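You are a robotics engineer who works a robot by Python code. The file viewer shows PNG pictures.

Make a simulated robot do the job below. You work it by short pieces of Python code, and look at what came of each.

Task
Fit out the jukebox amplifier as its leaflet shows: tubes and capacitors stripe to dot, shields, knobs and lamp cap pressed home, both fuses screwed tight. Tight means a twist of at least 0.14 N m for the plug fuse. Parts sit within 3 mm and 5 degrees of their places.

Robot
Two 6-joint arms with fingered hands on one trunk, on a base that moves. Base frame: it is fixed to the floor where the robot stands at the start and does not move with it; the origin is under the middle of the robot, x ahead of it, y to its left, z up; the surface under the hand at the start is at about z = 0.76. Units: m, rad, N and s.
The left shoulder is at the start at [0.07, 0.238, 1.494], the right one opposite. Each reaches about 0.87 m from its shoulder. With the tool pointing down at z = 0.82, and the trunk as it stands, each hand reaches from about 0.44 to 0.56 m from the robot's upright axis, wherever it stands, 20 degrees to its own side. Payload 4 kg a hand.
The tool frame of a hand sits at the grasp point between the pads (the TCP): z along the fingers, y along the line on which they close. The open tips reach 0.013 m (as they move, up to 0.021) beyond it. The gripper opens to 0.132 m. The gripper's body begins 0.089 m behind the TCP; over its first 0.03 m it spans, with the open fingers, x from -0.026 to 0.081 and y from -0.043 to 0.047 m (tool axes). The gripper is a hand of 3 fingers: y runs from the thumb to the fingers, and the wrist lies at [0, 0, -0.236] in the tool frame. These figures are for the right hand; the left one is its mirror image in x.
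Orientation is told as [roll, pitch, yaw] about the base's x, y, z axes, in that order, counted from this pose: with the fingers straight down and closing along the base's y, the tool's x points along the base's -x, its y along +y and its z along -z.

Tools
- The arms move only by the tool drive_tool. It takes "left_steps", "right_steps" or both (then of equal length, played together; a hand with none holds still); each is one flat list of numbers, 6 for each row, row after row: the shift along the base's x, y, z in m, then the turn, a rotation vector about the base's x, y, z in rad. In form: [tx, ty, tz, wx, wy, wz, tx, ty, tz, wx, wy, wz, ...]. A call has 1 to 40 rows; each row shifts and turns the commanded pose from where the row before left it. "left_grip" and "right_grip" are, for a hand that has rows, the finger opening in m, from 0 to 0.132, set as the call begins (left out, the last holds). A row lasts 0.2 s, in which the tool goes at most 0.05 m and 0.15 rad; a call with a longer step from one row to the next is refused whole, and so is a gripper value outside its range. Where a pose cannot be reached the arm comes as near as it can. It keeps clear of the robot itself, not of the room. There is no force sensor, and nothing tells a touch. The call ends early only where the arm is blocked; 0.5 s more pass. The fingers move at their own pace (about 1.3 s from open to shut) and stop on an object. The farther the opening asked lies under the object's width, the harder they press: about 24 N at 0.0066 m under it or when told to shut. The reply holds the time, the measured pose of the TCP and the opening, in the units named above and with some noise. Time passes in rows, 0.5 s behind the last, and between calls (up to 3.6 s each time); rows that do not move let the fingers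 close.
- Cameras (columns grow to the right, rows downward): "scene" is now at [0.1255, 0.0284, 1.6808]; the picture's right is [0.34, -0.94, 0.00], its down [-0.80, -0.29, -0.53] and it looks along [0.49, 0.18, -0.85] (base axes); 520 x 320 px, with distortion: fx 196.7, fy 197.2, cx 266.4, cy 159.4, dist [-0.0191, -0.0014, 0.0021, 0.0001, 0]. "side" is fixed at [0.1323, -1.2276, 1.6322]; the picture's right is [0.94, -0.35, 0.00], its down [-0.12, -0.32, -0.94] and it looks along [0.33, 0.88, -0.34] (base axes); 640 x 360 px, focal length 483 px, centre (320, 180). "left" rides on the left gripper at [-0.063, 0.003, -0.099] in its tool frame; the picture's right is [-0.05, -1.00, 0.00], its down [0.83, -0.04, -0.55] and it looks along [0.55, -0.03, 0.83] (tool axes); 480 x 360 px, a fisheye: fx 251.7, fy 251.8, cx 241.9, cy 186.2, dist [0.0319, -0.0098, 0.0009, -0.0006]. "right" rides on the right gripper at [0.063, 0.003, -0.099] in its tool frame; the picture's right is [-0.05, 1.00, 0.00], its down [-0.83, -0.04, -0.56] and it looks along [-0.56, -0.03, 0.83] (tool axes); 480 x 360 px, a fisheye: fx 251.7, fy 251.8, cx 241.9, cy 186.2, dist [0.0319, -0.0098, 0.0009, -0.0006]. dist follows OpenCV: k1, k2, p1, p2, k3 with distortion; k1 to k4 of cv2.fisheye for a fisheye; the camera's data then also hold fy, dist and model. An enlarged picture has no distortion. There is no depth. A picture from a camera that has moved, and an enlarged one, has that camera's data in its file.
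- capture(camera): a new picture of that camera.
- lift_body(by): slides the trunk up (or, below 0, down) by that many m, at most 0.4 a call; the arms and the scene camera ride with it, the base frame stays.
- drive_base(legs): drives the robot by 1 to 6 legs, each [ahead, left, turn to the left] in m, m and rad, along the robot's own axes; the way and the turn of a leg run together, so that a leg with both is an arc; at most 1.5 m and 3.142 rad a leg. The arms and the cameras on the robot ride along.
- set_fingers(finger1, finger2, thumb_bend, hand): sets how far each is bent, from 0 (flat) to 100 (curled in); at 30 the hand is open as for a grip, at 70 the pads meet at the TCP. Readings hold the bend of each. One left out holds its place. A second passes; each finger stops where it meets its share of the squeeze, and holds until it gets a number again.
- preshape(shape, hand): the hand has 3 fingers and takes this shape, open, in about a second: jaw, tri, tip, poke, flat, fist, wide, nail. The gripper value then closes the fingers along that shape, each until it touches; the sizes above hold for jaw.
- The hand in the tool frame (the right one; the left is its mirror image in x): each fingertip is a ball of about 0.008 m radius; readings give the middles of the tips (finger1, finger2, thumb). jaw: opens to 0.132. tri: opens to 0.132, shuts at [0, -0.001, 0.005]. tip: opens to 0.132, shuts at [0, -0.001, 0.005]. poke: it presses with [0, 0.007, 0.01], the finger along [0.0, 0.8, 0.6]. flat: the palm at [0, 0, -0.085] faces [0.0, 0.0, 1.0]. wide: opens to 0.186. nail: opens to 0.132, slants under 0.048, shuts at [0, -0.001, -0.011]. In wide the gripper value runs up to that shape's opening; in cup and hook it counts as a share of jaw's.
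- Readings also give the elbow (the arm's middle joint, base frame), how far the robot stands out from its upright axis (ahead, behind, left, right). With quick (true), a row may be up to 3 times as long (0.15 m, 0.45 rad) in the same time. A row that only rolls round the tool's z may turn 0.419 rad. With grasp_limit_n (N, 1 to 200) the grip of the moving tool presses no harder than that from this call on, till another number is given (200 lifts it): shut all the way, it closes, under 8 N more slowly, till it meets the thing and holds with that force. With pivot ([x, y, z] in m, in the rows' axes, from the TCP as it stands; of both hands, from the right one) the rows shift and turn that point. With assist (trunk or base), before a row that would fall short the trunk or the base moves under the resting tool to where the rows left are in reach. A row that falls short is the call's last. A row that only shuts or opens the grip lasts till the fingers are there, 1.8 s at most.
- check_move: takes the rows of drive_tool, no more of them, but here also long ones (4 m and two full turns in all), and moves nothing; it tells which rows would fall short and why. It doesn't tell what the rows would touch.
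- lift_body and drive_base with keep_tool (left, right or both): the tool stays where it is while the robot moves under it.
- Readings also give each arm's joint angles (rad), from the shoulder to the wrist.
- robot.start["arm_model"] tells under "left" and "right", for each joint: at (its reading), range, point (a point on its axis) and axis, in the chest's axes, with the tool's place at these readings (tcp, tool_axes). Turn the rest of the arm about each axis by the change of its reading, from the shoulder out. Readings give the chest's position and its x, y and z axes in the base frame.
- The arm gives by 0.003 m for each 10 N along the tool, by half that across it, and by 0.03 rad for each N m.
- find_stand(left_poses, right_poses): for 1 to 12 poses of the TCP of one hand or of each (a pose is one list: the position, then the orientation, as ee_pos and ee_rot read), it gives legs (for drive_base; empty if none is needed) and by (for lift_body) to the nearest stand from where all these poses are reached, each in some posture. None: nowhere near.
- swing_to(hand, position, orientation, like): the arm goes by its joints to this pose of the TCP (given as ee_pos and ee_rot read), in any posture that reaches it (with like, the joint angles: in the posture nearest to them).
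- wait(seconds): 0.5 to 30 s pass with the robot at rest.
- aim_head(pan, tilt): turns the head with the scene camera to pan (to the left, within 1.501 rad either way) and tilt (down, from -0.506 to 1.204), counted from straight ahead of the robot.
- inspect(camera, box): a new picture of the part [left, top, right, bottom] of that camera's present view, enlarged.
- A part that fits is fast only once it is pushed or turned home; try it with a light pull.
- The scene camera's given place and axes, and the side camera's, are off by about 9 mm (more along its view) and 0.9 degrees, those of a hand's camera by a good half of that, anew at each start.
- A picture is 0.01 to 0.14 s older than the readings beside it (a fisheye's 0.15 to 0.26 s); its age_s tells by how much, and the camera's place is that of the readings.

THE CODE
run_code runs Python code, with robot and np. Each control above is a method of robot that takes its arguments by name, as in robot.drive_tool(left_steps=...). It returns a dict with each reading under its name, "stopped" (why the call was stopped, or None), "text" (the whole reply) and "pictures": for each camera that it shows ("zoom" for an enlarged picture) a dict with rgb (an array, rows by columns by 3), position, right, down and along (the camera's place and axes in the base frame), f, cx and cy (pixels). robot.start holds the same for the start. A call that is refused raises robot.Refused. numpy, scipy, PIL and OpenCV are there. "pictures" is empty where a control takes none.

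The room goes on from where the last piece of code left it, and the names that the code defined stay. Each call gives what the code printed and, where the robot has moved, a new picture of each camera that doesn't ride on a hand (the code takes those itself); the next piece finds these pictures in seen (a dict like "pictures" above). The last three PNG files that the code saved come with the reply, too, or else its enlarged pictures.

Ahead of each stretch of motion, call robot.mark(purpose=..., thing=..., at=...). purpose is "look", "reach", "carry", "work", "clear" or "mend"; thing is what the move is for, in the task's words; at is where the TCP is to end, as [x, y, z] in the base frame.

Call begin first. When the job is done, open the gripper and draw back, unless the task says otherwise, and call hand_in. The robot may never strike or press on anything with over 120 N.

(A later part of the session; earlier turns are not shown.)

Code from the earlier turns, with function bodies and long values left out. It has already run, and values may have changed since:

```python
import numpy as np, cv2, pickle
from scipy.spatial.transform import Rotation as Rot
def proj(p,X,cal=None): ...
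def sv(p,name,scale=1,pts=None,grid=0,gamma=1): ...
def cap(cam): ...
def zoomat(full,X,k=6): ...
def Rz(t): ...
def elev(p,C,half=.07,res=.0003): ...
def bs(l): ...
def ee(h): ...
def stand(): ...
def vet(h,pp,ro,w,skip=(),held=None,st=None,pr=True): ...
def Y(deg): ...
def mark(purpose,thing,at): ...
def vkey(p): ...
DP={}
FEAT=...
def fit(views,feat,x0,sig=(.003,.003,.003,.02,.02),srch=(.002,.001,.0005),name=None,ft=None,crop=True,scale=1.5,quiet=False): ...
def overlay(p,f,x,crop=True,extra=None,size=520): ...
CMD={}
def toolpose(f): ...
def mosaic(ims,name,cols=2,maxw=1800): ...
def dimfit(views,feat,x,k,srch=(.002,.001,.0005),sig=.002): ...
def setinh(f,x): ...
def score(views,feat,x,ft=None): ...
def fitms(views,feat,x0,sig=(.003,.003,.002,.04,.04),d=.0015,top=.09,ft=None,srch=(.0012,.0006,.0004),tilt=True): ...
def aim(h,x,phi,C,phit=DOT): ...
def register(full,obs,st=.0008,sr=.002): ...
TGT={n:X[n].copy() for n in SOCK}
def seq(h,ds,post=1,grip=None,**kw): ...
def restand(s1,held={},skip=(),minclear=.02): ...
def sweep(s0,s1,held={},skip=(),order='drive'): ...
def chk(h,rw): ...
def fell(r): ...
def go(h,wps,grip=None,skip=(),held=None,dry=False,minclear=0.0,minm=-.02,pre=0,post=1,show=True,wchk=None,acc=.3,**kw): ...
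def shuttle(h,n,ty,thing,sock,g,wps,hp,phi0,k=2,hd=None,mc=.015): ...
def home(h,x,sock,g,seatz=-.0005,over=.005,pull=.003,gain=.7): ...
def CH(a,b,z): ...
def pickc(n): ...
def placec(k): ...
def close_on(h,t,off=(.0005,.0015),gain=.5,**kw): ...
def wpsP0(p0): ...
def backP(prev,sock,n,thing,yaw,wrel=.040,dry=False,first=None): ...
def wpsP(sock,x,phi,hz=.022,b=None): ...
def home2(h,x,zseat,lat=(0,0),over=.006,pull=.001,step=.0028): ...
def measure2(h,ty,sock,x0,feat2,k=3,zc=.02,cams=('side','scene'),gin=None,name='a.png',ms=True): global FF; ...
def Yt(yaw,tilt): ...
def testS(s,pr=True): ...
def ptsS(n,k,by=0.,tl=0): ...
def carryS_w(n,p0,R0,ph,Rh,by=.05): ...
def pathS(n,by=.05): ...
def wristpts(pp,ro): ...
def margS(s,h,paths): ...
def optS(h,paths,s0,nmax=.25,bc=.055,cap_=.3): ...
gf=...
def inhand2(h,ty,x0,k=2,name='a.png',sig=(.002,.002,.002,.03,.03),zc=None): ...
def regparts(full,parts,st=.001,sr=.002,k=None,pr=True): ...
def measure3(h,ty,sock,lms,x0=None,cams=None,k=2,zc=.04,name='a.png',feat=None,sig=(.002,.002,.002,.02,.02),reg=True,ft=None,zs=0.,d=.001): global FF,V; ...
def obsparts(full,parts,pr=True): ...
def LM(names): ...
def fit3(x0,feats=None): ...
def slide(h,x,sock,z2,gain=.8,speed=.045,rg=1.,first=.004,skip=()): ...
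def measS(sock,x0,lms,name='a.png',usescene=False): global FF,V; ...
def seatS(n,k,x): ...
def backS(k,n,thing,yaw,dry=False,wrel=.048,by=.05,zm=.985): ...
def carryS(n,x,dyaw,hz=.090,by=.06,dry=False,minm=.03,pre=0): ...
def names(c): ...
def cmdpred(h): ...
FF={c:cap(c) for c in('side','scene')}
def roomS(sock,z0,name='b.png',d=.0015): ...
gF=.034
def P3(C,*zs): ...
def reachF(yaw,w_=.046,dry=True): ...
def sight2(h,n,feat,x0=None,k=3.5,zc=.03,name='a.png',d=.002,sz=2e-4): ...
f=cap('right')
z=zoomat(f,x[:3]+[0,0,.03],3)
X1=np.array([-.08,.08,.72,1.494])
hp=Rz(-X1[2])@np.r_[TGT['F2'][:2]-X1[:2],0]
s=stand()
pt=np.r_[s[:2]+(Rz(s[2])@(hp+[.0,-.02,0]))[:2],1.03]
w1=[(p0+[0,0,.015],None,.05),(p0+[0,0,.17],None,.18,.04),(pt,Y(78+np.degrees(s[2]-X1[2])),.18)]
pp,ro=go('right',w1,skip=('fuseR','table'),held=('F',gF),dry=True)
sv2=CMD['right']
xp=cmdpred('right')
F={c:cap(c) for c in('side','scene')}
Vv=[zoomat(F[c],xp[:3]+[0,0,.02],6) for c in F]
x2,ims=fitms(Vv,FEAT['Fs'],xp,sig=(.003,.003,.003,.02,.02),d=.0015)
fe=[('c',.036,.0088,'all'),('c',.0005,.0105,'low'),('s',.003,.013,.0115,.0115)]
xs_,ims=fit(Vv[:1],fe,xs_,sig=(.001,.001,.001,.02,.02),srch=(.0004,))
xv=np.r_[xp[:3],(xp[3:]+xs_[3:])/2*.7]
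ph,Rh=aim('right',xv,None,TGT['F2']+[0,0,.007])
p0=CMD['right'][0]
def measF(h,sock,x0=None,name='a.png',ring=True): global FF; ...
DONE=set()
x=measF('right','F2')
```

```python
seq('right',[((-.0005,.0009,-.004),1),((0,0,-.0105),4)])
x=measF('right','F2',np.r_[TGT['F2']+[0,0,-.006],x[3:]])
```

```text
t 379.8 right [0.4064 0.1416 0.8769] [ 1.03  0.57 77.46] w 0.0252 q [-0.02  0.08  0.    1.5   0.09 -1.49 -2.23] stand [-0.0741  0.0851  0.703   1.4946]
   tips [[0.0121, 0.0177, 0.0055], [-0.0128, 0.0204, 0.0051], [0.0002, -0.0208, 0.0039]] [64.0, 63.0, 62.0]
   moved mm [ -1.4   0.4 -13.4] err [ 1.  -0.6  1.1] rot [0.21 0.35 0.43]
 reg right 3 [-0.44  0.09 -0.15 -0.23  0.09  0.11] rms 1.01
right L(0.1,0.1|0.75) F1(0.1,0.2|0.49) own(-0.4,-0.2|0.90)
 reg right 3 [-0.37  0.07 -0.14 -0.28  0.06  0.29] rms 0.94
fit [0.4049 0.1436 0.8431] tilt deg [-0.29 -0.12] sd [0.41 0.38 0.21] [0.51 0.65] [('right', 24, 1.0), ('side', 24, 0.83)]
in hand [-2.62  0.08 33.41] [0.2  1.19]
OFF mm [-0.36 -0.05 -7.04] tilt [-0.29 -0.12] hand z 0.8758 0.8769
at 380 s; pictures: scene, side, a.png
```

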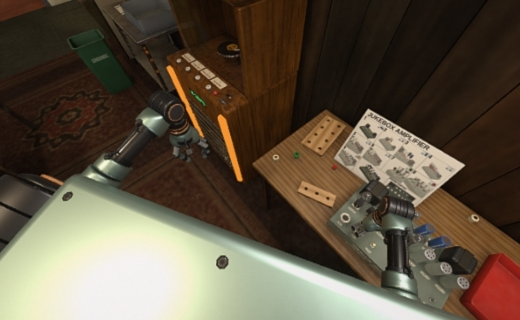

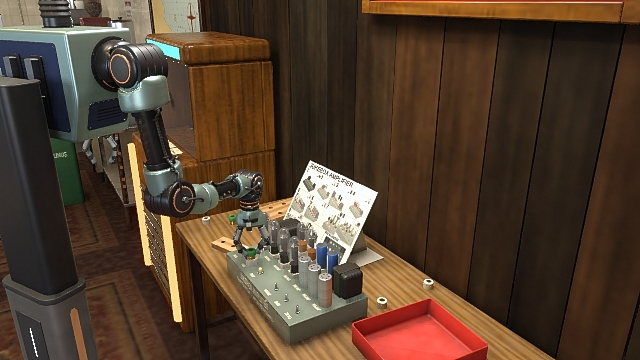

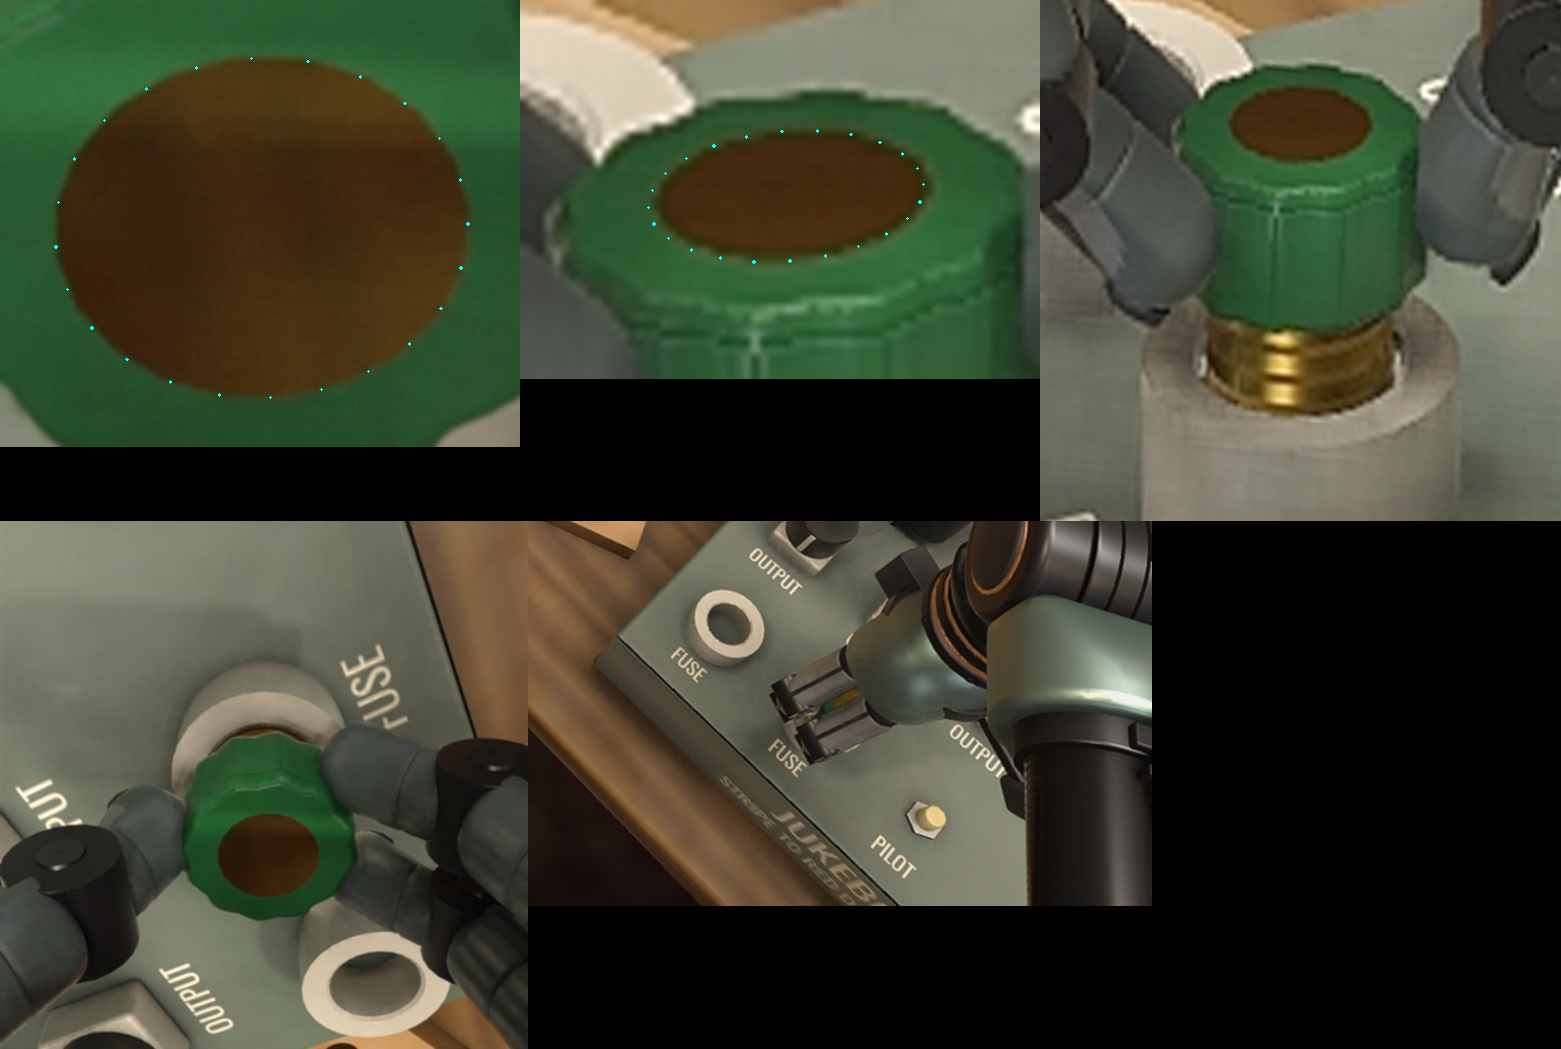

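```python
def fuseZ(h,sock,z0,name='a.png',extra=True):
    F_={c:cap(c) for c in(h,'side')};C=TGT[sock]+[0,0,z0];z=zoomat(F_['side'],C+[0,0,.018],6);best=[]
    for dz in np.arange(-.005,.0051,.001):
        xx,_=fit([z],FEAT['Ft'],np.r_[C+[0,0,dz],0,0],sig=(.0004,.0001,.003,1e-4,1e-4),srch=(.0008,.0004),quiet=True);best.append((score([z],FEAT['Ft'],xx),xx))
    sc,xx=max(best,key=lambda t:t[0]);print('fuse depth mm',((xx[:3]-TGT[sock])*1000).round(2),'score',round(sc,1),'cmd z',CMD[h][0][2].round(4),'read',ee(h)[0][2],'cmd-fuse',round((CMD[h][0][2]-xx[2])*1000,1))
    top=xx[:3]+[0,0,.036];zh=zoomat(F_[h],top,3)
    xt,_=fitms([zh],FEAT['Ft'],np.r_[xx[:3],0,0],sig=(.003,.003,1e-4,1e-4,1e-4),tilt=False,d=.0012);p,R=toolpose(F_[h]);t=R.T@(xt[:3]+[0,0,.029]-p)
    # flute phase in the world, modulo 30 degrees
    a=np.radians(np.arange(0,360,1.));rr=np.arange(.0115,.018,.0001);P=xt[:3]+[0,0,.0357]+np.stack([np.outer(np.cos(a),rr),np.outer(np.sin(a),rr),np.zeros((360,len(rr)))],-1)
    uv=proj(zh,P.reshape(-1,3)).reshape(360,len(rr),2).astype(np.float32);im=cv2.remap(zh['rgb'],uv[...,0],uv[...,1],cv2.INTER_LINEAR).astype(float)
    prof=(im[...,1]-.5*(im[...,0]+im[...,2]))[:,20:55].mean(1)+.3*im[...,1][:,20:55].mean(1);prof-=gf(prof,15,mode='wrap');cz=(prof*np.exp(12j*a)).sum()
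    print('axis in tool',(t*1000).round(2),'flute phase',round(np.degrees(np.angle(cz))/12%30,1),'amp',round(abs(cz)/180,1),'hand yaw',np.degrees(np.arctan2(R[1,1],R[0,1])).round(1)-90)
    C=TGT[sock]+[0,0,.012]
    mosaic([overlay(z,FEAT['Ft'],xx,size=400),sv(elev(z,C,.0325,.000125),None,1,gamma=.8),sv(zoomat(F_[h],TGT[sock]+[0,0,.01],2.5),None,1.1)],name,3);return xx[2]-TGT[sock][2],t
seq('right',[((0,0,-.007),3)])
zf,t=fuseZ('right','F2',-.012)
```

```text
t 380.6 right [0.4067 0.1412 0.8736] [ 0.86  0.46 77.46] w 0.0259 q [-0.02  0.07  0.    1.48  0.08 -1.48 -2.23] stand [-0.0741  0.085   0.703   1.4932]
   tips [[0.0121, 0.0172, 0.0048], [-0.0128, 0.0204, 0.0051], [-0.0006, -0.0209, 0.0028]] [64.0, 63.0, 62.0]
   moved mm [ 0.3 -0.4 -3.3] err [ 1.3 -1.   4.8] rot [0.28 0.15 0.43]
fuse depth mm [ 0.04 -0.   -7.93] score 22.9 cmd z 0.8688 read 0.8736 cmd-fuse 26.6
fit [0.407  0.1449 0.8422] tilt deg [-0.  0.] sd [0.07 0.1  0.1 ] [0.01 0.01] [('right', 24, 1.0)]
axis in tool [-2.08  0.74  2.89] flute phase 6.6 amp 2.6 hand yaw 77.5
at 381 s; pictures: scene, side, a.png
```

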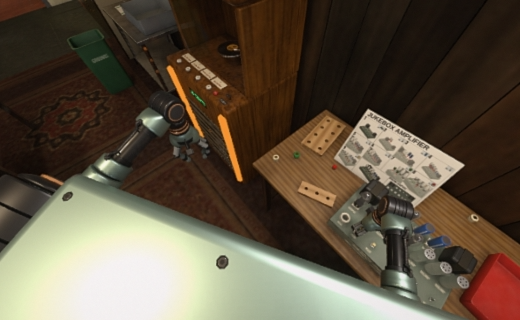

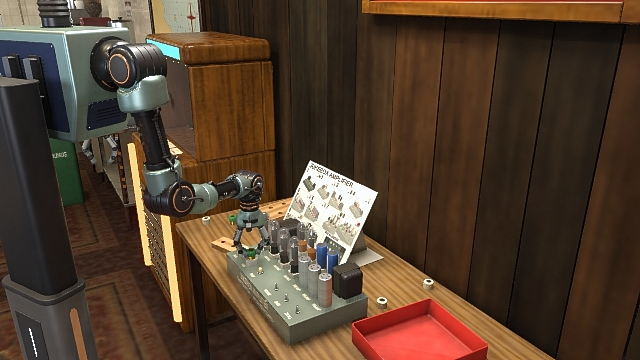

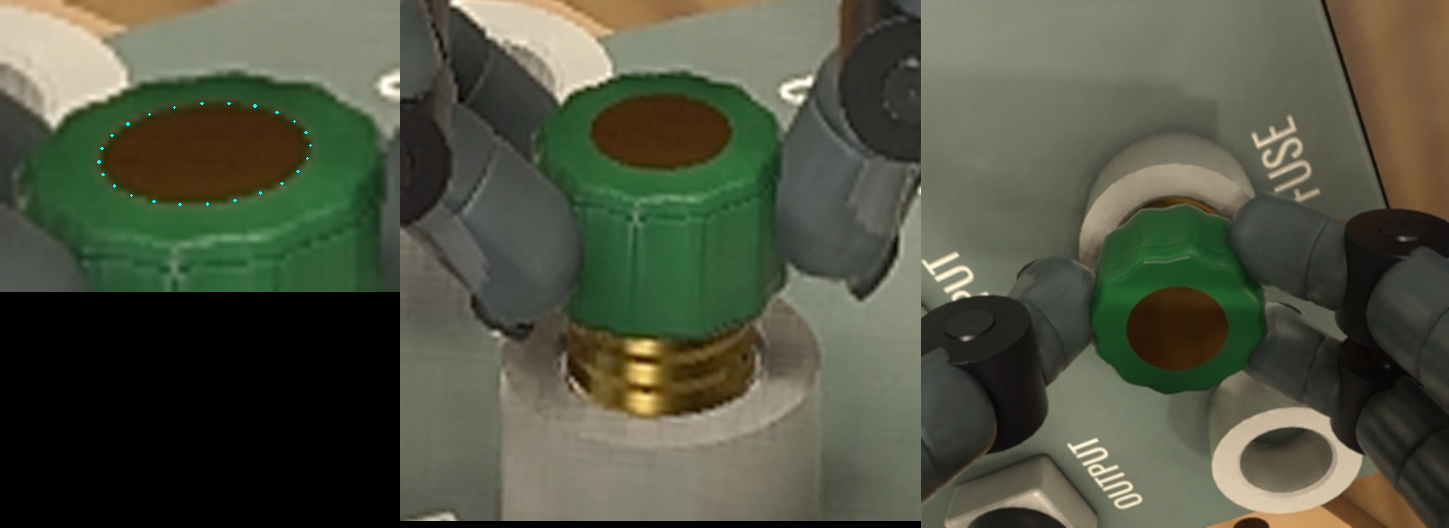

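```python
def hyaw(h): R=CMD[h][1];return np.degrees(np.arctan2(R[1,1],R[0,1]))-90
def strokerows(h,t,deg,dz,dz0=0.,n=None):
    p,R=CMD[h];piv=p+R@np.r_[t[:2],0];n=n or int(np.ceil(abs(np.radians(deg))/.147));rw=[];pp=[p];ro=[R];q=p
    for i in range(1,n+1):
        Rn=Rz(np.radians(deg)*i/n);qn=piv+Rn@(p-piv)+[0,0,dz*i/n+dz0*min(1,i/2)];rw.append((np.r_[qn-q,0,0,np.radians(deg)/n],1));q=qn;pp.append(qn);ro.append(Rn@R)
    return rw,np.array(pp),Rot.from_matrix(np.array(ro))
def stroke(h,sock,t,deg,dz,dz0=0.,close=False,minclear=.006,**kw):
    rw,pp,ro=strokerows(h,t,deg,dz,dz0);m,c=vet(h,pp,ro,.026,('s'+sock,'i'+sock,'chassis'));assert c>=minclear and m>.03
    return seq(h,([((0,0,0),4)] if close else [])+rw,post=1,grip=0.0 if close else None,**kw)
mark('work','right fuse',TGT['F2']+[0,0,.016])
stroke('right','F2',(-.0022,.0009),-122,-.0013,dz0=.0033)
zf,t=fuseZ('right','F2',-.009)
```

```text
rows 15 margins [1.12 0.25 1.03 2.76 0.53 0.78] clear 10.6 mm iO2 row 15
t 384.0 right [0.4037 0.1455 0.8726] [  0.69   0.06 -43.89] w 0.026 q [-0.04  0.06  0.    1.51  0.07 -1.45 -0.11] stand [-0.0741  0.0851  0.703   1.4945]
   tips [[0.0121, 0.0172, 0.0048], [-0.0121, 0.0202, 0.0045], [-0.0006, -0.0209, 0.0028]] [64.0, 63.0, 62.0]
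   moved mm [-3.   4.3 -1. ] err [ 0.8 -0.   1.8] rot [-0.42 -0.49  1.08]
fuse depth mm [-0.09  0.   -9.13] score 18.8 cmd z 0.8708 read 0.8726 cmd-fuse 29.8
fit [0.4073 0.144  0.841 ] tilt deg [-0. -0.] sd [0.08 0.08 0.1 ] [0.01 0.01] [('right', 24, 1.0)]
axis in tool [-2.02  0.51  2.66] flute phase 5.4 amp 3.1 hand yaw -43.9
at 384 s; pictures: scene, side, a.png
```

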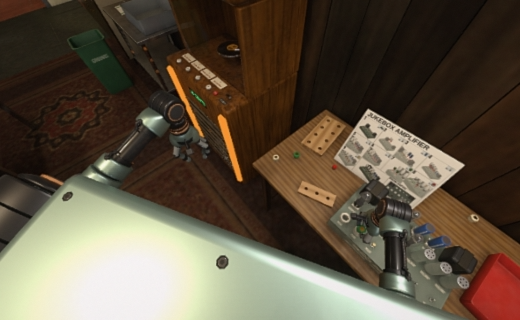

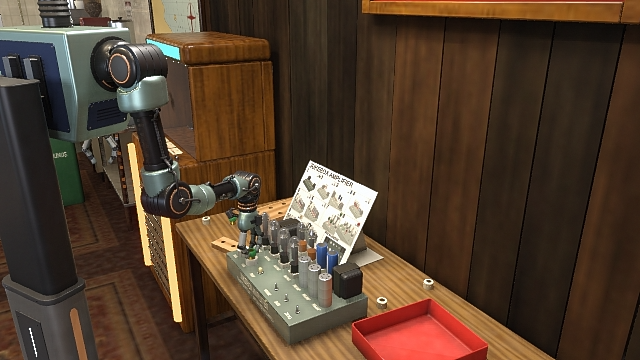

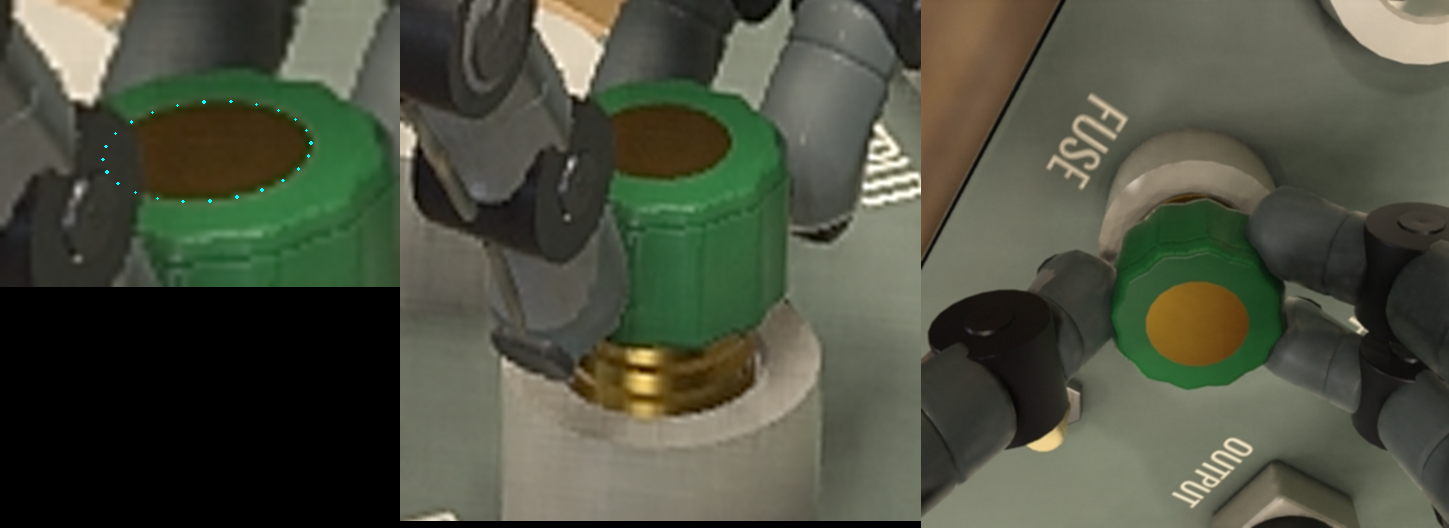

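```python
AX={'F2':np.array([.4051,.1441])}
def back(h,sock,zf,yaw0,w_=.042,gh=.0335):
    p,R=CMD[h];dy=(yaw0-hyaw(h))%360;tz=TGT[sock][2]+zf+gh;c=np.r_[AX[sock],tz];n=int(np.ceil(np.radians(dy)/.40))
    Rl=Y(hyaw(h));dr=Rot.from_matrix(Rl@R.T).as_rotvec()
    pp=np.array([c]*(n+1));ro=Rot.from_matrix(np.array([Rz(np.radians(dy)*i/n)@Rl for i in range(n+1)]));m,cc=vet(h,pp,ro,w_,('s'+sock,'i'+sock,'chassis'));assert cc>.005 and m>.03
    seq(h,[((0,0,0),1),(np.r_[c-p,dr],2),((0,0,0,0,0,np.radians(dy)),n)],post=0,grip=w_)
def fwd(h,sock,deg,pitch=.0036,off=(0,.0012),pre=-.0005,**kw):
    p,R=CMD[h];d=np.r_[AX[sock],p[2]]-R@np.r_[off,0]-p;d[2]=0;CMD[h]=(p+d,R)
    rw,pp,ro=strokerows(h,np.array(off),deg,pitch*deg/360,pre);CMD[h]=(p,R);m,c=vet(h,pp,ro,.026,('s'+sock,'i'+sock,'chassis'));assert c>=.006 and m>.03
    return seq(h,[(d,1),((0,0,0),3)]+rw,post=0,grip=0.0,**kw)
back('right','F2',zf,79)
fwd('right','F2',-124)
zf,t=fuseZ('right','F2',zf-.0012)
```

```text
rows 6 margins [1.13 0.25 1.03 2.78 0.54 0.75] clear 6.3 mm iO2 row 0
t 387.1 right [0.4052 0.144  0.8748] [ 0.29 -0.11 79.58] w 0.0435 q [-0.03  0.07  0.    1.5   0.07 -1.47 -2.26] stand [-0.0741  0.0851  0.703   1.4939]
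   tips [[0.0122, 0.028, 0.0046], [-0.0121, 0.0286, 0.0049], [0.0, -0.0303, 0.0038]] [58.0, 57.0, 57.0]
   moved mm [ 1.5 -1.5  2.2] err [ 0.1 -0.1  0.3] rot [0.17 0.26 0.58]
rows 15 margins [1.13 0.25 1.03 2.78 0.54 0.75] clear 8.4 mm iO2 row 0
t 391.2 right [0.4063 0.1416 0.8715] [  0.17   0.   -44.81] w 0.0251 q [-0.04  0.07  0.    1.5   0.07 -1.46 -0.09] stand [-0.0741  0.0851  0.703   1.4938]
   tips [[0.0116, 0.0192, 0.0049], [-0.0116, 0.0185, 0.005], [0.0002, -0.0214, 0.0035]] [63.0, 64.0, 62.0]
   moved mm [ 1.1 -2.4 -3.3] err [ 2.  -1.7 -1.3] rot [ 0.12 -0.12  0.19]
fuse depth mm [ -0.09   0.   -10.35] score 16.8 cmd z 0.8728 read 0.8715 cmd-fuse 33.0
fit [0.405  0.1432 0.8398] tilt deg [0. 0.] sd [0.09 0.09 0.1 ] [0.01 0.01] [('right', 24, 1.0)]
axis in tool [0.71 0.81 2.35] flute phase 4.4 amp 2.4 hand yaw -44.9
at 391 s; pictures: scene, side, a.png
```

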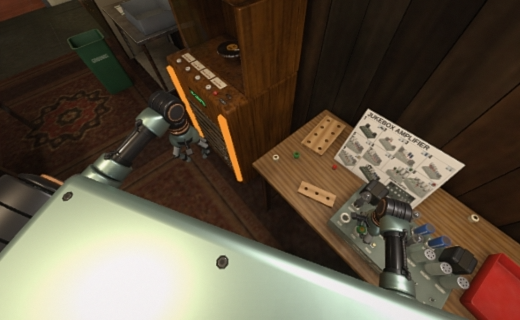

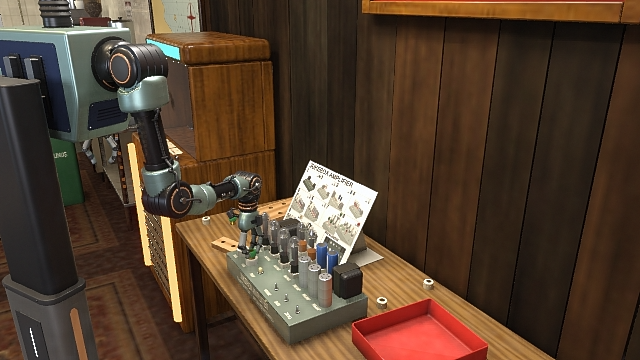

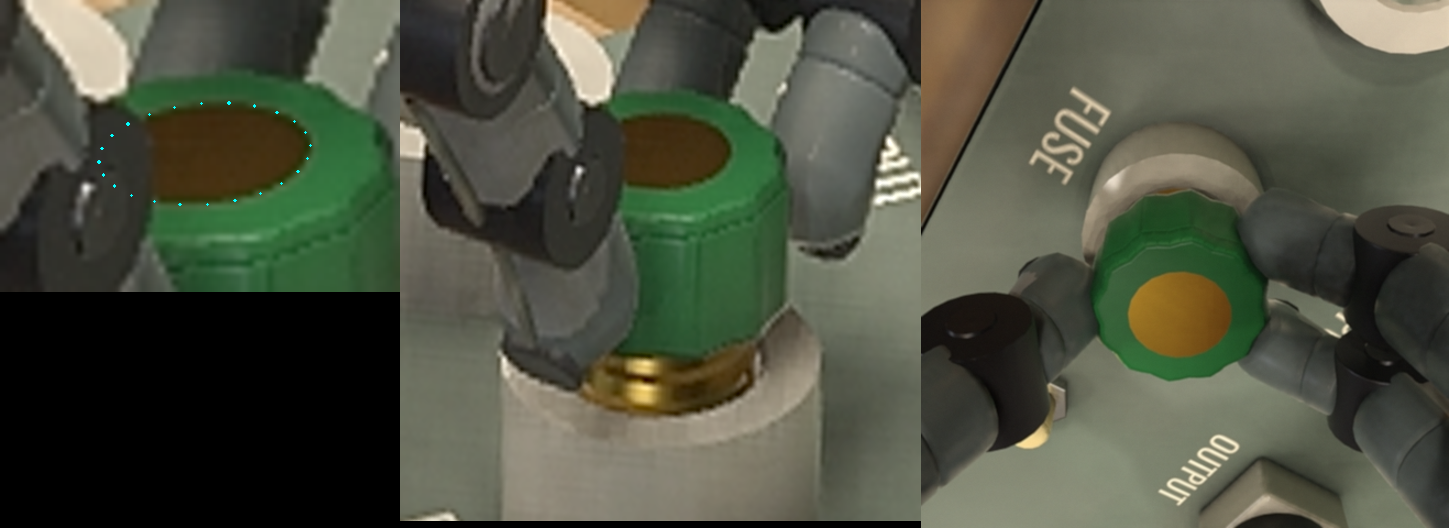

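```python
hist=[]
for i in range(3):
    back('right','F2',zf,78)
    fwd('right','F2',-122)
    z_old=zf;zf,t=fuseZ('right','F2',zf-.0012);hist.append(round((zf-z_old)*1000,2))
    if z_old-zf<.0009: break
print(hist,zf)
```

```text
rows 6 margins [1.13 0.25 1.03 2.78 0.55 0.76] clear 6.4 mm iO2 row 0
t 394.3 right [0.4062 0.1448 0.8741] [ 0.29 -0.11 78.44] w 0.0427 q [-0.03  0.06  0.    1.5   0.07 -1.47 -2.25] stand [-0.0741  0.0851  0.703   1.4939]
   tips [[0.0117, 0.0287, 0.005], [-0.0117, 0.0287, 0.0049], [0.0001, -0.0303, 0.0038]] [57.0, 57.0, 57.0]
   moved mm [-0.1  3.2  2.6] err [1.1 0.7 0.8] rot [0.17 0.26 0.44]
rows 15 margins [1.13 0.25 1.04 2.78 0.55 0.76] clear 9.1 mm iO2 row 0
t 398.4 right [0.4061 0.1417 0.8722] [  0.4   -0.57 -43.66] w 0.0258 q [-0.04  0.06  0.    1.5   0.06 -1.45 -0.11] stand [-0.0741  0.0851  0.703   1.4939]
   tips [[0.0113, 0.0192, 0.0053], [-0.0126, 0.0183, 0.0052], [0.0003, -0.0215, 0.004]] [63.0, 64.0, 62.0]
   moved mm [-0.1 -3.1 -1.9] err [ 1.8 -1.5  0.6] rot [-0.11 -0.69  0.34]
fuse depth mm [ -0.11   0.   -11.52] score 18.5 cmd z 0.8716 read 0.8722 cmd-fuse 33.0
fit [0.4057 0.1432 0.8387] tilt deg [-0. -0.] sd [0.09 0.08 0.1 ] [0.01 0.01] [('right', 24, 1.0)]
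axis in tool [0.25 0.62 4.4 ] flute phase 6.6 amp 2.2 hand yaw -43.8
rows 6 margins [1.13 0.25 1.04 2.78 0.55 0.76] clear 7.3 mm iO2 row 0
t 401.5 right [0.406  0.1455 0.8728] [ 0.11 -0.4  78.67] w 0.0429 q [-0.03  0.07  0.    1.49  0.07 -1.46 -2.25] stand [-0.0741  0.0851  0.703   1.4939]
   tips [[0.0121, 0.0298, 0.0054], [-0.0123, 0.0297, 0.0049], [0.0001, -0.0306, 0.004]] [57.0, 57.0, 57.0]
   moved mm [-0.1  3.8  0.6] err [0.9 1.4 0.7] rot [0.42 0.03 0.67]
rows 15 margins [1.13 0.25 1.04 2.78 0.55 0.76] clear 9.3 mm iO2 row 0
t 405.7 right [0.4055 0.1422 0.8705] [  0.23  -0.46 -43.6 ] w 0.0254 q [-0.04  0.06  0.    1.5   0.06 -1.45 -0.11] stand [-0.0741  0.0851  0.703   1.4945]
   tips [[0.0115, 0.0191, 0.0049], [-0.0115, 0.0189, 0.0054], [-0.0003, -0.0215, 0.0029]] [63.0, 64.0, 62.0]
   moved mm [-0.5 -3.3 -2.3] err [ 1.2 -1.   0.1] rot [-0.15 -0.49  0.4 ]
fuse depth mm [ -0.11   0.   -12.7 ] score 17.2 cmd z 0.8704 read 0.8705 cmd-fuse 33.0
fit [0.407  0.1431 0.8375] tilt deg [-0. -0.] sd [0.08 0.08 0.1 ] [0.01 0.01] [('right', 24, 1.0)]
axis in tool [-0.08  0.81  3.  ] flute phase 6.1 amp 2.4 hand yaw -43.6
rows 6 margins [1.13 0.25 1.04 2.78 0.56 0.76] clear 7.5 mm iO2 row 0
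t 408.7 right [0.4052 0.1436 0.8709] [ 0.23 -0.11 78.67] w 0.0425 q [-0.03  0.06  0.    1.49  0.07 -1.46 -2.25] stand [-0.0741  0.0851  0.703   1.4937]
   tips [[0.012, 0.0287, 0.0045], [-0.0122, 0.0289, 0.005], [0.0005, -0.0291, 0.0037]] [57.0, 57.0, 57.0]
   moved mm [-0.3  1.4  0.4] err [ 0.1 -0.5 -0. ] rot [0.16 0.2  0.67]
rows 15 margins [1.13 0.25 1.04 2.78 0.55 0.76] clear 9.4 mm iO2 row 0
t 413.1 right [0.4048 0.1428 0.8682] [  0.4   -0.23 -43.66] w 0.0247 q [-0.04  0.06  0.    1.49  0.06 -1.44 -0.11] stand [-0.0741  0.0851  0.703   1.4935]
   tips [[0.0117, 0.0189, 0.0048], [-0.0118, 0.0192, 0.0049], [-0.0001, -0.0215, 0.0041]] [63.0, 63.0, 62.0]
   moved mm [-0.4 -0.8 -2.7] err [ 0.5 -0.4 -1. ] rot [ 0.13 -0.44  0.34]
fuse depth mm [ -0.19   0.   -13.91] score 17.8 cmd z 0.8692 read 0.8682 cmd-fuse 33.0
fit [0.4069 0.1434 0.8363] tilt deg [-0.  0.] sd [0.08 0.08 0.1 ] [0.01 0.01] [('right', 24, 1.0)]
axis in tool [-0.33  1.01  2.66] flute phase 5.7 amp 2.7 hand yaw -43.8
[np.float64(-1.17), np.float64(-1.19), np.float64(-1.21)] -0.013910797808684316
at 413 s; pictures: scene, side, a.png
```

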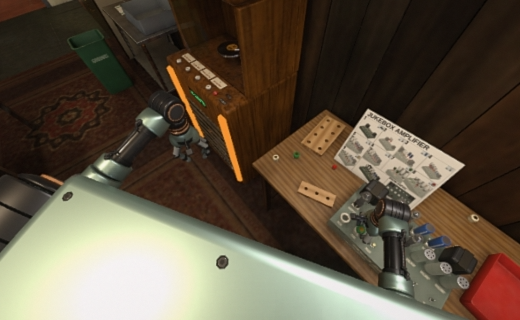

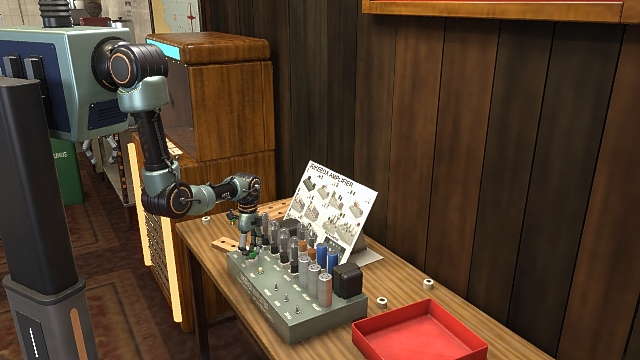

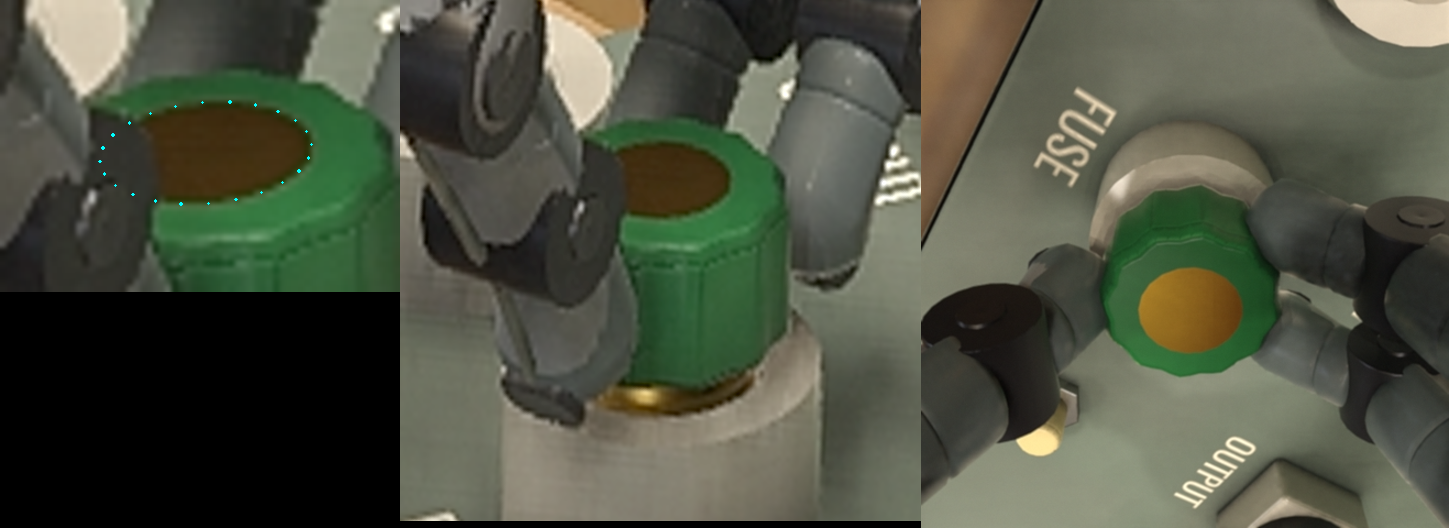

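```python
for i in range(2):
    back('right','F2',zf,78)
    fwd('right','F2',-122)
    z_old=zf;zf,t=fuseZ('right','F2',zf-.0012);hist.append(round((zf-z_old)*1000,2))
    if z_old-zf<.00105: break
print(hist,zf)
```

```text
rows 6 margins [1.13 0.25 1.04 2.78 0.56 0.76] clear 7.7 mm iO2 row 0
t 416.2 right [0.4063 0.1445 0.8676] [ 0.06  0.   78.72] w 0.0416 q [-0.03  0.06  0.    1.48  0.07 -1.45 -2.25] stand [-0.0741  0.0851  0.703   1.4935]
   tips [[0.0116, 0.0287, 0.0046], [-0.0121, 0.0292, 0.0052], [-0.0001, -0.0304, 0.004]] [57.0, 57.0, 57.0]
   moved mm [ 1.5  1.7 -0.6] err [ 1.2  0.4 -2.1] rot [0.01 0.06 0.72]
rows 15 margins [1.13 0.25 1.05 2.78 0.56 0.76] clear 9.6 mm iO2 row 0
t 420.3 right [0.4053 0.1422 0.8665] [  0.46  -0.52 -43.43] w 0.0249 q [-0.04  0.06  0.    1.49  0.05 -1.44 -0.12] stand [-0.0741  0.085   0.703   1.4934]
   tips [[0.012, 0.0202, 0.0045], [-0.0113, 0.0188, 0.0047], [0.0, -0.0211, 0.0036]] [63.0, 64.0, 62.0]
   moved mm [-1.  -2.3 -1.1] err [ 1.  -1.  -1.5] rot [-0.03 -0.69  0.57]
fuse depth mm [ -0.16   0.   -15.09] score 18.5 cmd z 0.868 read 0.8665 cmd-fuse 33.0
fit [0.4037 0.1445 0.8351] tilt deg [-0. -0.] sd [0.08 0.08 0.1 ] [0.01 0.01] [('right', 24, 1.0)]
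axis in tool [0.91 1.06 2.11] flute phase 5.3 amp 2.2 hand yaw -43.4
rows 6 margins [1.13 0.25 1.05 2.78 0.56 0.76] clear 7.9 mm iO2 row 0
t 423.8 right [0.4052 0.1431 0.869 ] [ 0.29 -0.11 78.61] w 0.0422 q [-0.03  0.07  0.    1.48  0.08 -1.45 -2.25] stand [-0.0741  0.0851  0.703   1.4932]
   tips [[0.0117, 0.0293, 0.0048], [-0.012, 0.0297, 0.0048], [-0.0001, -0.031, 0.0038]] [57.0, 57.0, 57.0]
   moved mm [-0.1  0.9  2.5] err [ 0.1 -1.   0.4] rot [0.17 0.26 0.61]
rows 15 margins [1.13 0.25 1.05 2.78 0.56 0.76] clear 9.8 mm iO2 row 0
t 427.9 right [0.4046 0.1435 0.8668] [  0.23  -0.34 -43.6 ] w 0.026 q [-0.04  0.06  0.    1.48  0.06 -1.44 -0.11] stand [-0.0741  0.0851  0.703   1.494 ]
   tips [[0.0123, 0.018, 0.0048], [-0.0112, 0.0189, 0.0047], [0.0001, -0.0216, 0.0032]] [64.0, 63.0, 62.0]
   moved mm [-0.6  0.4 -2.2] err [ 0.3  0.3 -0. ] rot [-0.07 -0.41  0.4 ]
fuse depth mm [ -0.07   0.   -16.31] score 18.3 cmd z 0.8668 read 0.8668 cmd-fuse 33.0
fit [0.405  0.1441 0.8338] tilt deg [0. 0.] sd [0.09 0.09 0.1 ] [0.01 0.01] [('right', 24, 1.0)]
axis in tool [-0.51  0.33  1.72] flute phase 8.0 amp 2.7 hand yaw -43.7
[np.float64(-1.17), np.float64(-1.19), np.float64(-1.21), np.float64(-1.18), np.float64(-1.21)] -0.016307217059465695
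at 428 s; pictures: scene, side, a.png
```

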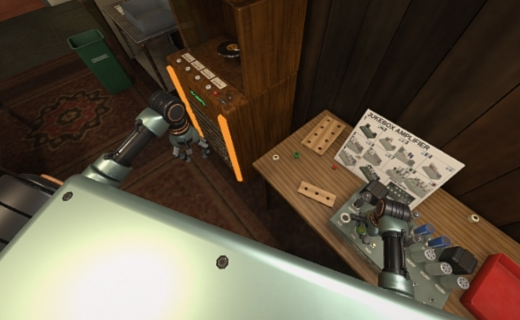

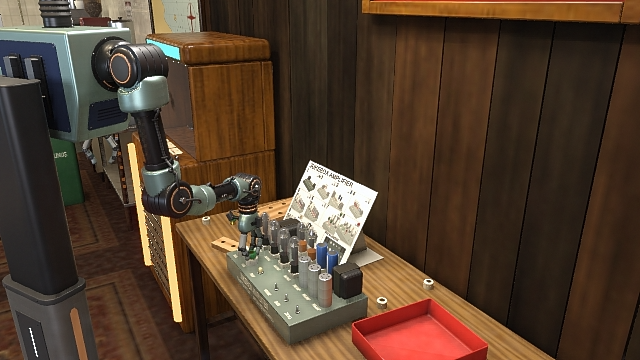

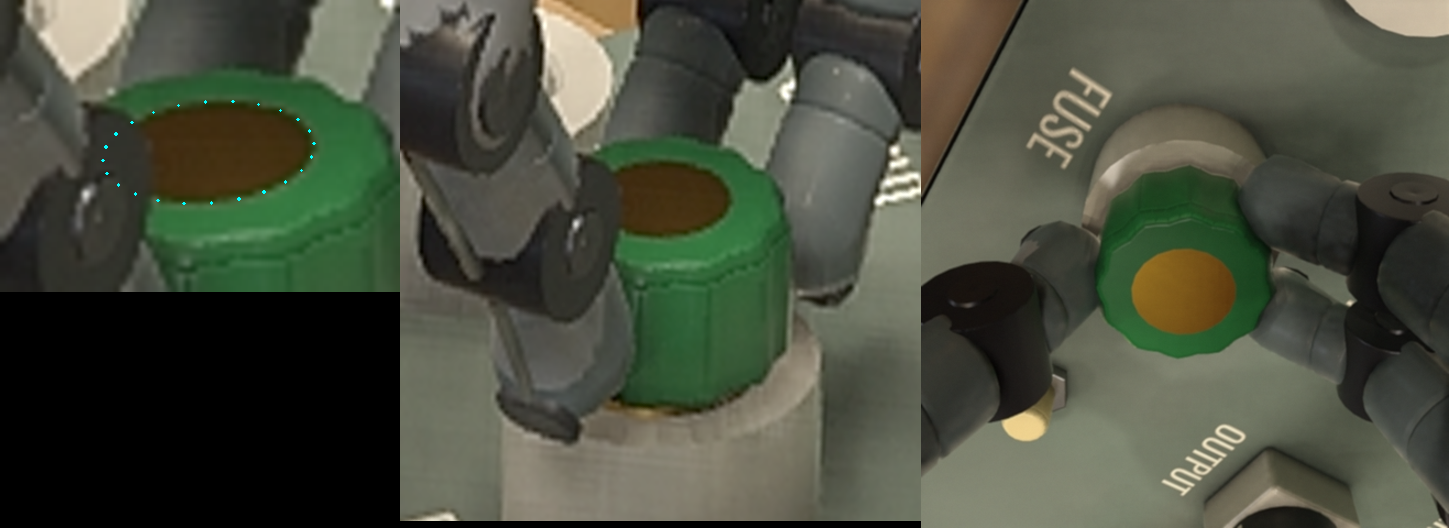

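```python
back('right','F2',zf,78)
fwd('right','F2',-61,grasp_limit_n=16)
z_old=zf;zf,t=fuseZ('right','F2',zf-.0006);print((zf-z_old)*1000)
```

```text
rows 6 margins [1.13 0.25 1.06 2.79 0.57 0.76] clear 8.1 mm iO2 row 0
t 431.0 right [0.4048 0.1463 0.8674] [ 0.29  0.11 78.9 ] w 0.0425 q [-0.02  0.06  0.    1.47  0.06 -1.45 -2.25] stand [-0.0741  0.0851  0.703   1.493 ]
   tips [[0.0127, 0.0289, 0.0057], [-0.0114, 0.0299, 0.005], [0.0001, -0.0292, 0.0049]] [57.0, 57.0, 57.0]
   moved mm [0.2 2.8 0.6] err [-0.3  2.2  0.1] rot [-0.05  0.3   0.9 ]
rows 8 margins [1.13 0.25 1.06 2.78 0.56 0.76] clear 10.0 mm iO2 row 0
t 433.8 right [0.4064 0.1427 0.8653] [ 0.23 -0.06 17.65] w 0.0257 q [-0.03  0.07  0.    1.47  0.07 -1.44 -1.18] stand [-0.0741  0.0851  0.703   1.4932]
   tips [[0.0118, 0.0203, 0.0057], [-0.0122, 0.0181, 0.0054], [0.0004, -0.0209, 0.0043]] [63.0, 64.0, 62.0]
   moved mm [ 1.6 -3.6 -2.1] err [ 0.9 -0.3 -0.9] rot [0.24 0.01 0.65]
fuse depth mm [  0.1   -0.   -16.88] score 19.4 cmd z 0.8662 read 0.8653 cmd-fuse 33.0
fit [0.4063 0.1436 0.8333] tilt deg [ 0. -0.] sd [0.09 0.07 0.1 ] [0.01 0.01] [('right', 24, 1.0)]
axis in tool [-0.94  0.58  4.77] flute phase 9.3 amp 1.8 hand yaw 17.5
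-0.575562107067995
at 434 s; pictures: scene, side, a.png
```

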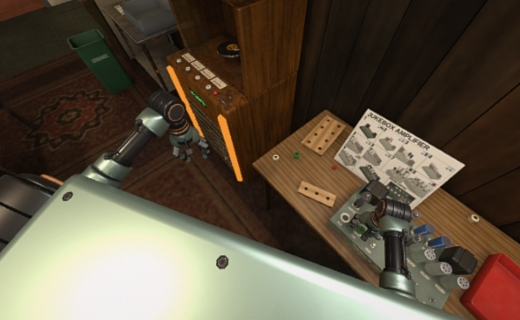

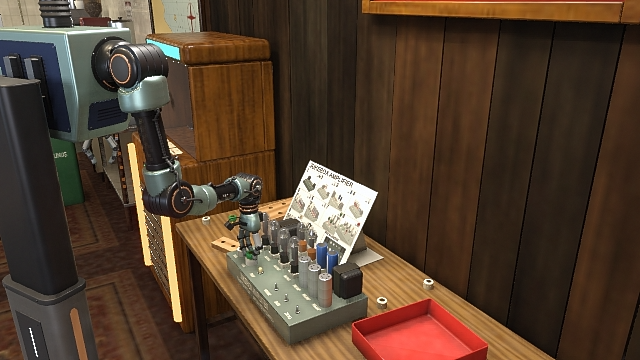

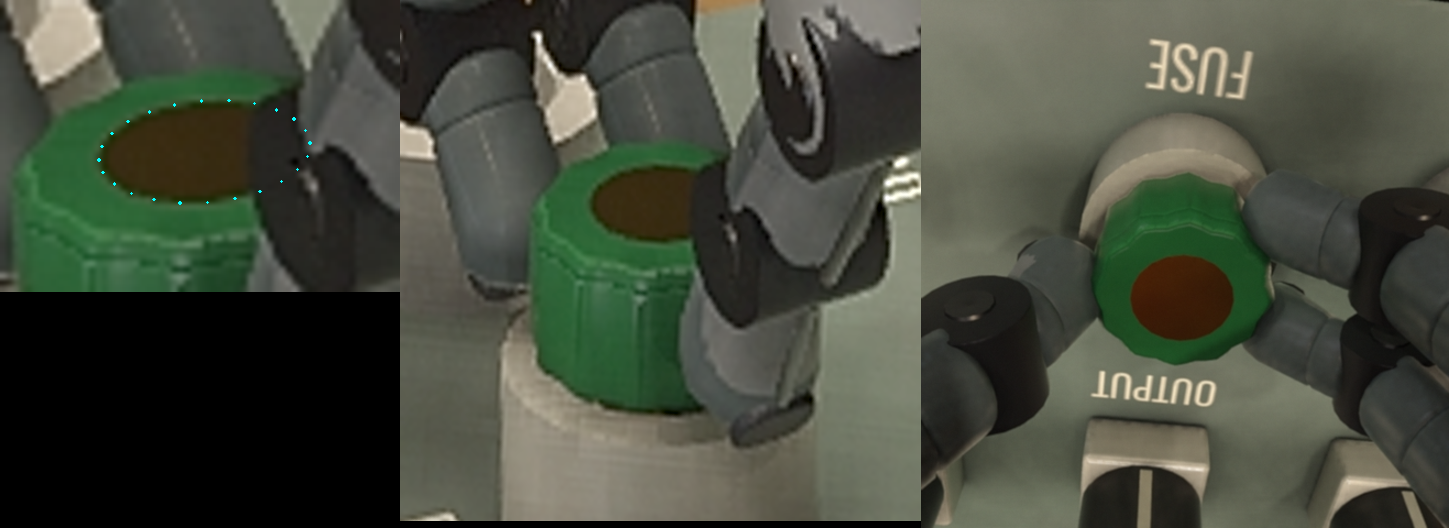

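```python
def more(h,sock,deg,dz,**kw):
    p,R=CMD[h];t=R.T@(np.r_[AX[sock],p[2]]-p);return stroke(h,sock,t[:2],deg,dz,**kw)
more('right','F2',-61,-.0005)
z_old=zf;zf,t=fuseZ('right','F2',zf-.0004);print((zf-z_old)*1000)
```

```text
rows 8 margins [1.13 0.25 1.06 2.78 0.57 1.83] clear 10.4 mm iO2 row 8
t 435.8 right [0.4059 0.1426 0.8646] [  0.11  -0.4  -43.26] w 0.0256 q [-0.04  0.06  0.    1.48  0.06 -1.44 -0.12] stand [-0.0741  0.0851  0.703   1.4933]
   tips [[0.0118, 0.0203, 0.0057], [-0.0122, 0.0181, 0.0054], [-0.0003, -0.0222, 0.0032]] [63.0, 63.0, 62.0]
   moved mm [-0.5 -0.1 -0.7] err [ 1.6 -0.6 -1.1] rot [-0.19 -0.37  0.74]
fuse depth mm [ -0.11   0.   -17.49] score 17.3 cmd z 0.8657 read 0.8646 cmd-fuse 33.1
fit [0.405  0.1425 0.8327] tilt deg [-0. -0.] sd [0.09 0.09 0.1 ] [0.01 0.01] [('right', 24, 1.0)]
axis in tool [-0.41  0.71  3.84] flute phase 8.9 amp 2.3 hand yaw -43.3
-0.6043246197682262
at 436 s; pictures: scene, side, a.png
```

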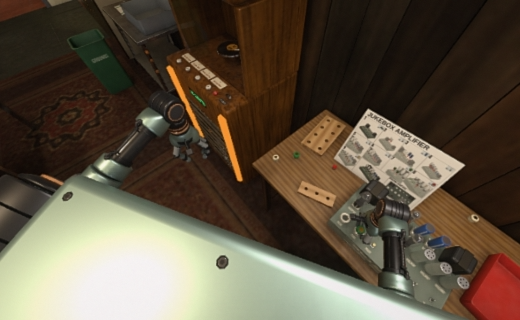

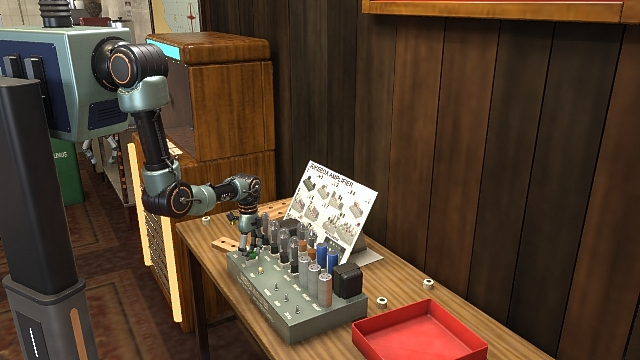

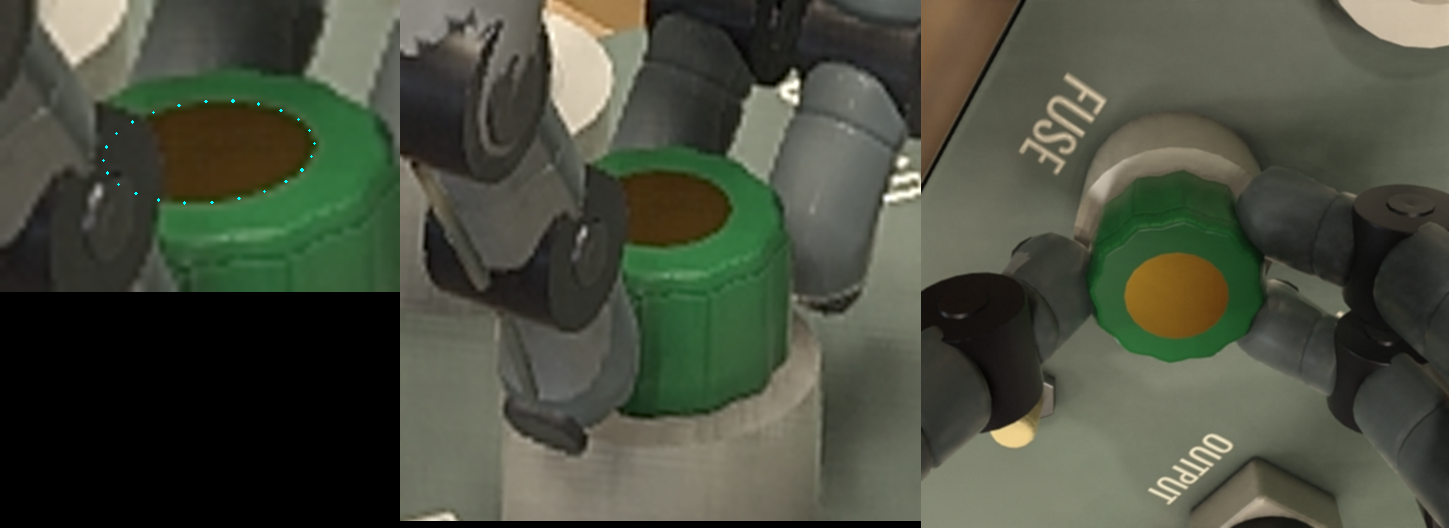

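```python
back('right','F2',zf,60)
fwd('right','F2',-60,pre=0)
z_old=zf;zf,t=fuseZ('right','F2',zf-.0004);print((zf-z_old)*1000)
```

```text
rows 5 margins [1.13 0.25 1.06 2.79 0.57 1.08] clear 8.2 mm iO2 row 0
t 438.8 right [0.4047 0.1459 0.8652] [ 0.4  -0.06 60.68] w 0.0424 q [-0.03  0.06  0.    1.47  0.07 -1.44 -1.94] stand [-0.0741  0.0851  0.703   1.4927]
   tips [[0.0117, 0.0287, 0.0057], [-0.0121, 0.0287, 0.0045], [-0.0008, -0.031, 0.0034]] [57.0, 57.0, 57.0]
   moved mm [-1.2  3.3  0.6] err [-0.4  1.8 -1. ] rot [0.25 0.32 0.68]
rows 8 margins [1.13 0.25 1.06 2.78 0.57 1.08] clear 19.3 mm sF1 row 3
t 441.6 right [0.4049 0.1428 0.8637] [ 0.   -0.23  0.86] w 0.0269 q [-0.03  0.06  0.    1.47  0.06 -1.43 -0.89] stand [-0.0741  0.0851  0.703   1.4938]
   tips [[0.0116, 0.0194, 0.0051], [-0.0118, 0.0189, 0.0054], [-0.0003, -0.0222, 0.0029]] [63.0, 64.0, 61.0]
   moved mm [ 0.2 -3.1 -1.5] err [-0.2 -0.1 -1.9] rot [ 0.   -0.23  0.86]
fuse depth mm [  0.16  -0.   -18.14] score 12.4 cmd z 0.8656 read 0.8637 cmd-fuse 33.5
fit [0.4046 0.143  0.832 ] tilt deg [0. 0.] sd [0.11 0.09 0.1 ] [0.01 0.01] [('right', 24, 0.88)]
axis in tool [-0.26  0.2   2.42] flute phase 12.2 amp 2.6 hand yaw 0.7999999999999972
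-0.6493625107760748
at 442 s; pictures: scene, side, a.png
```

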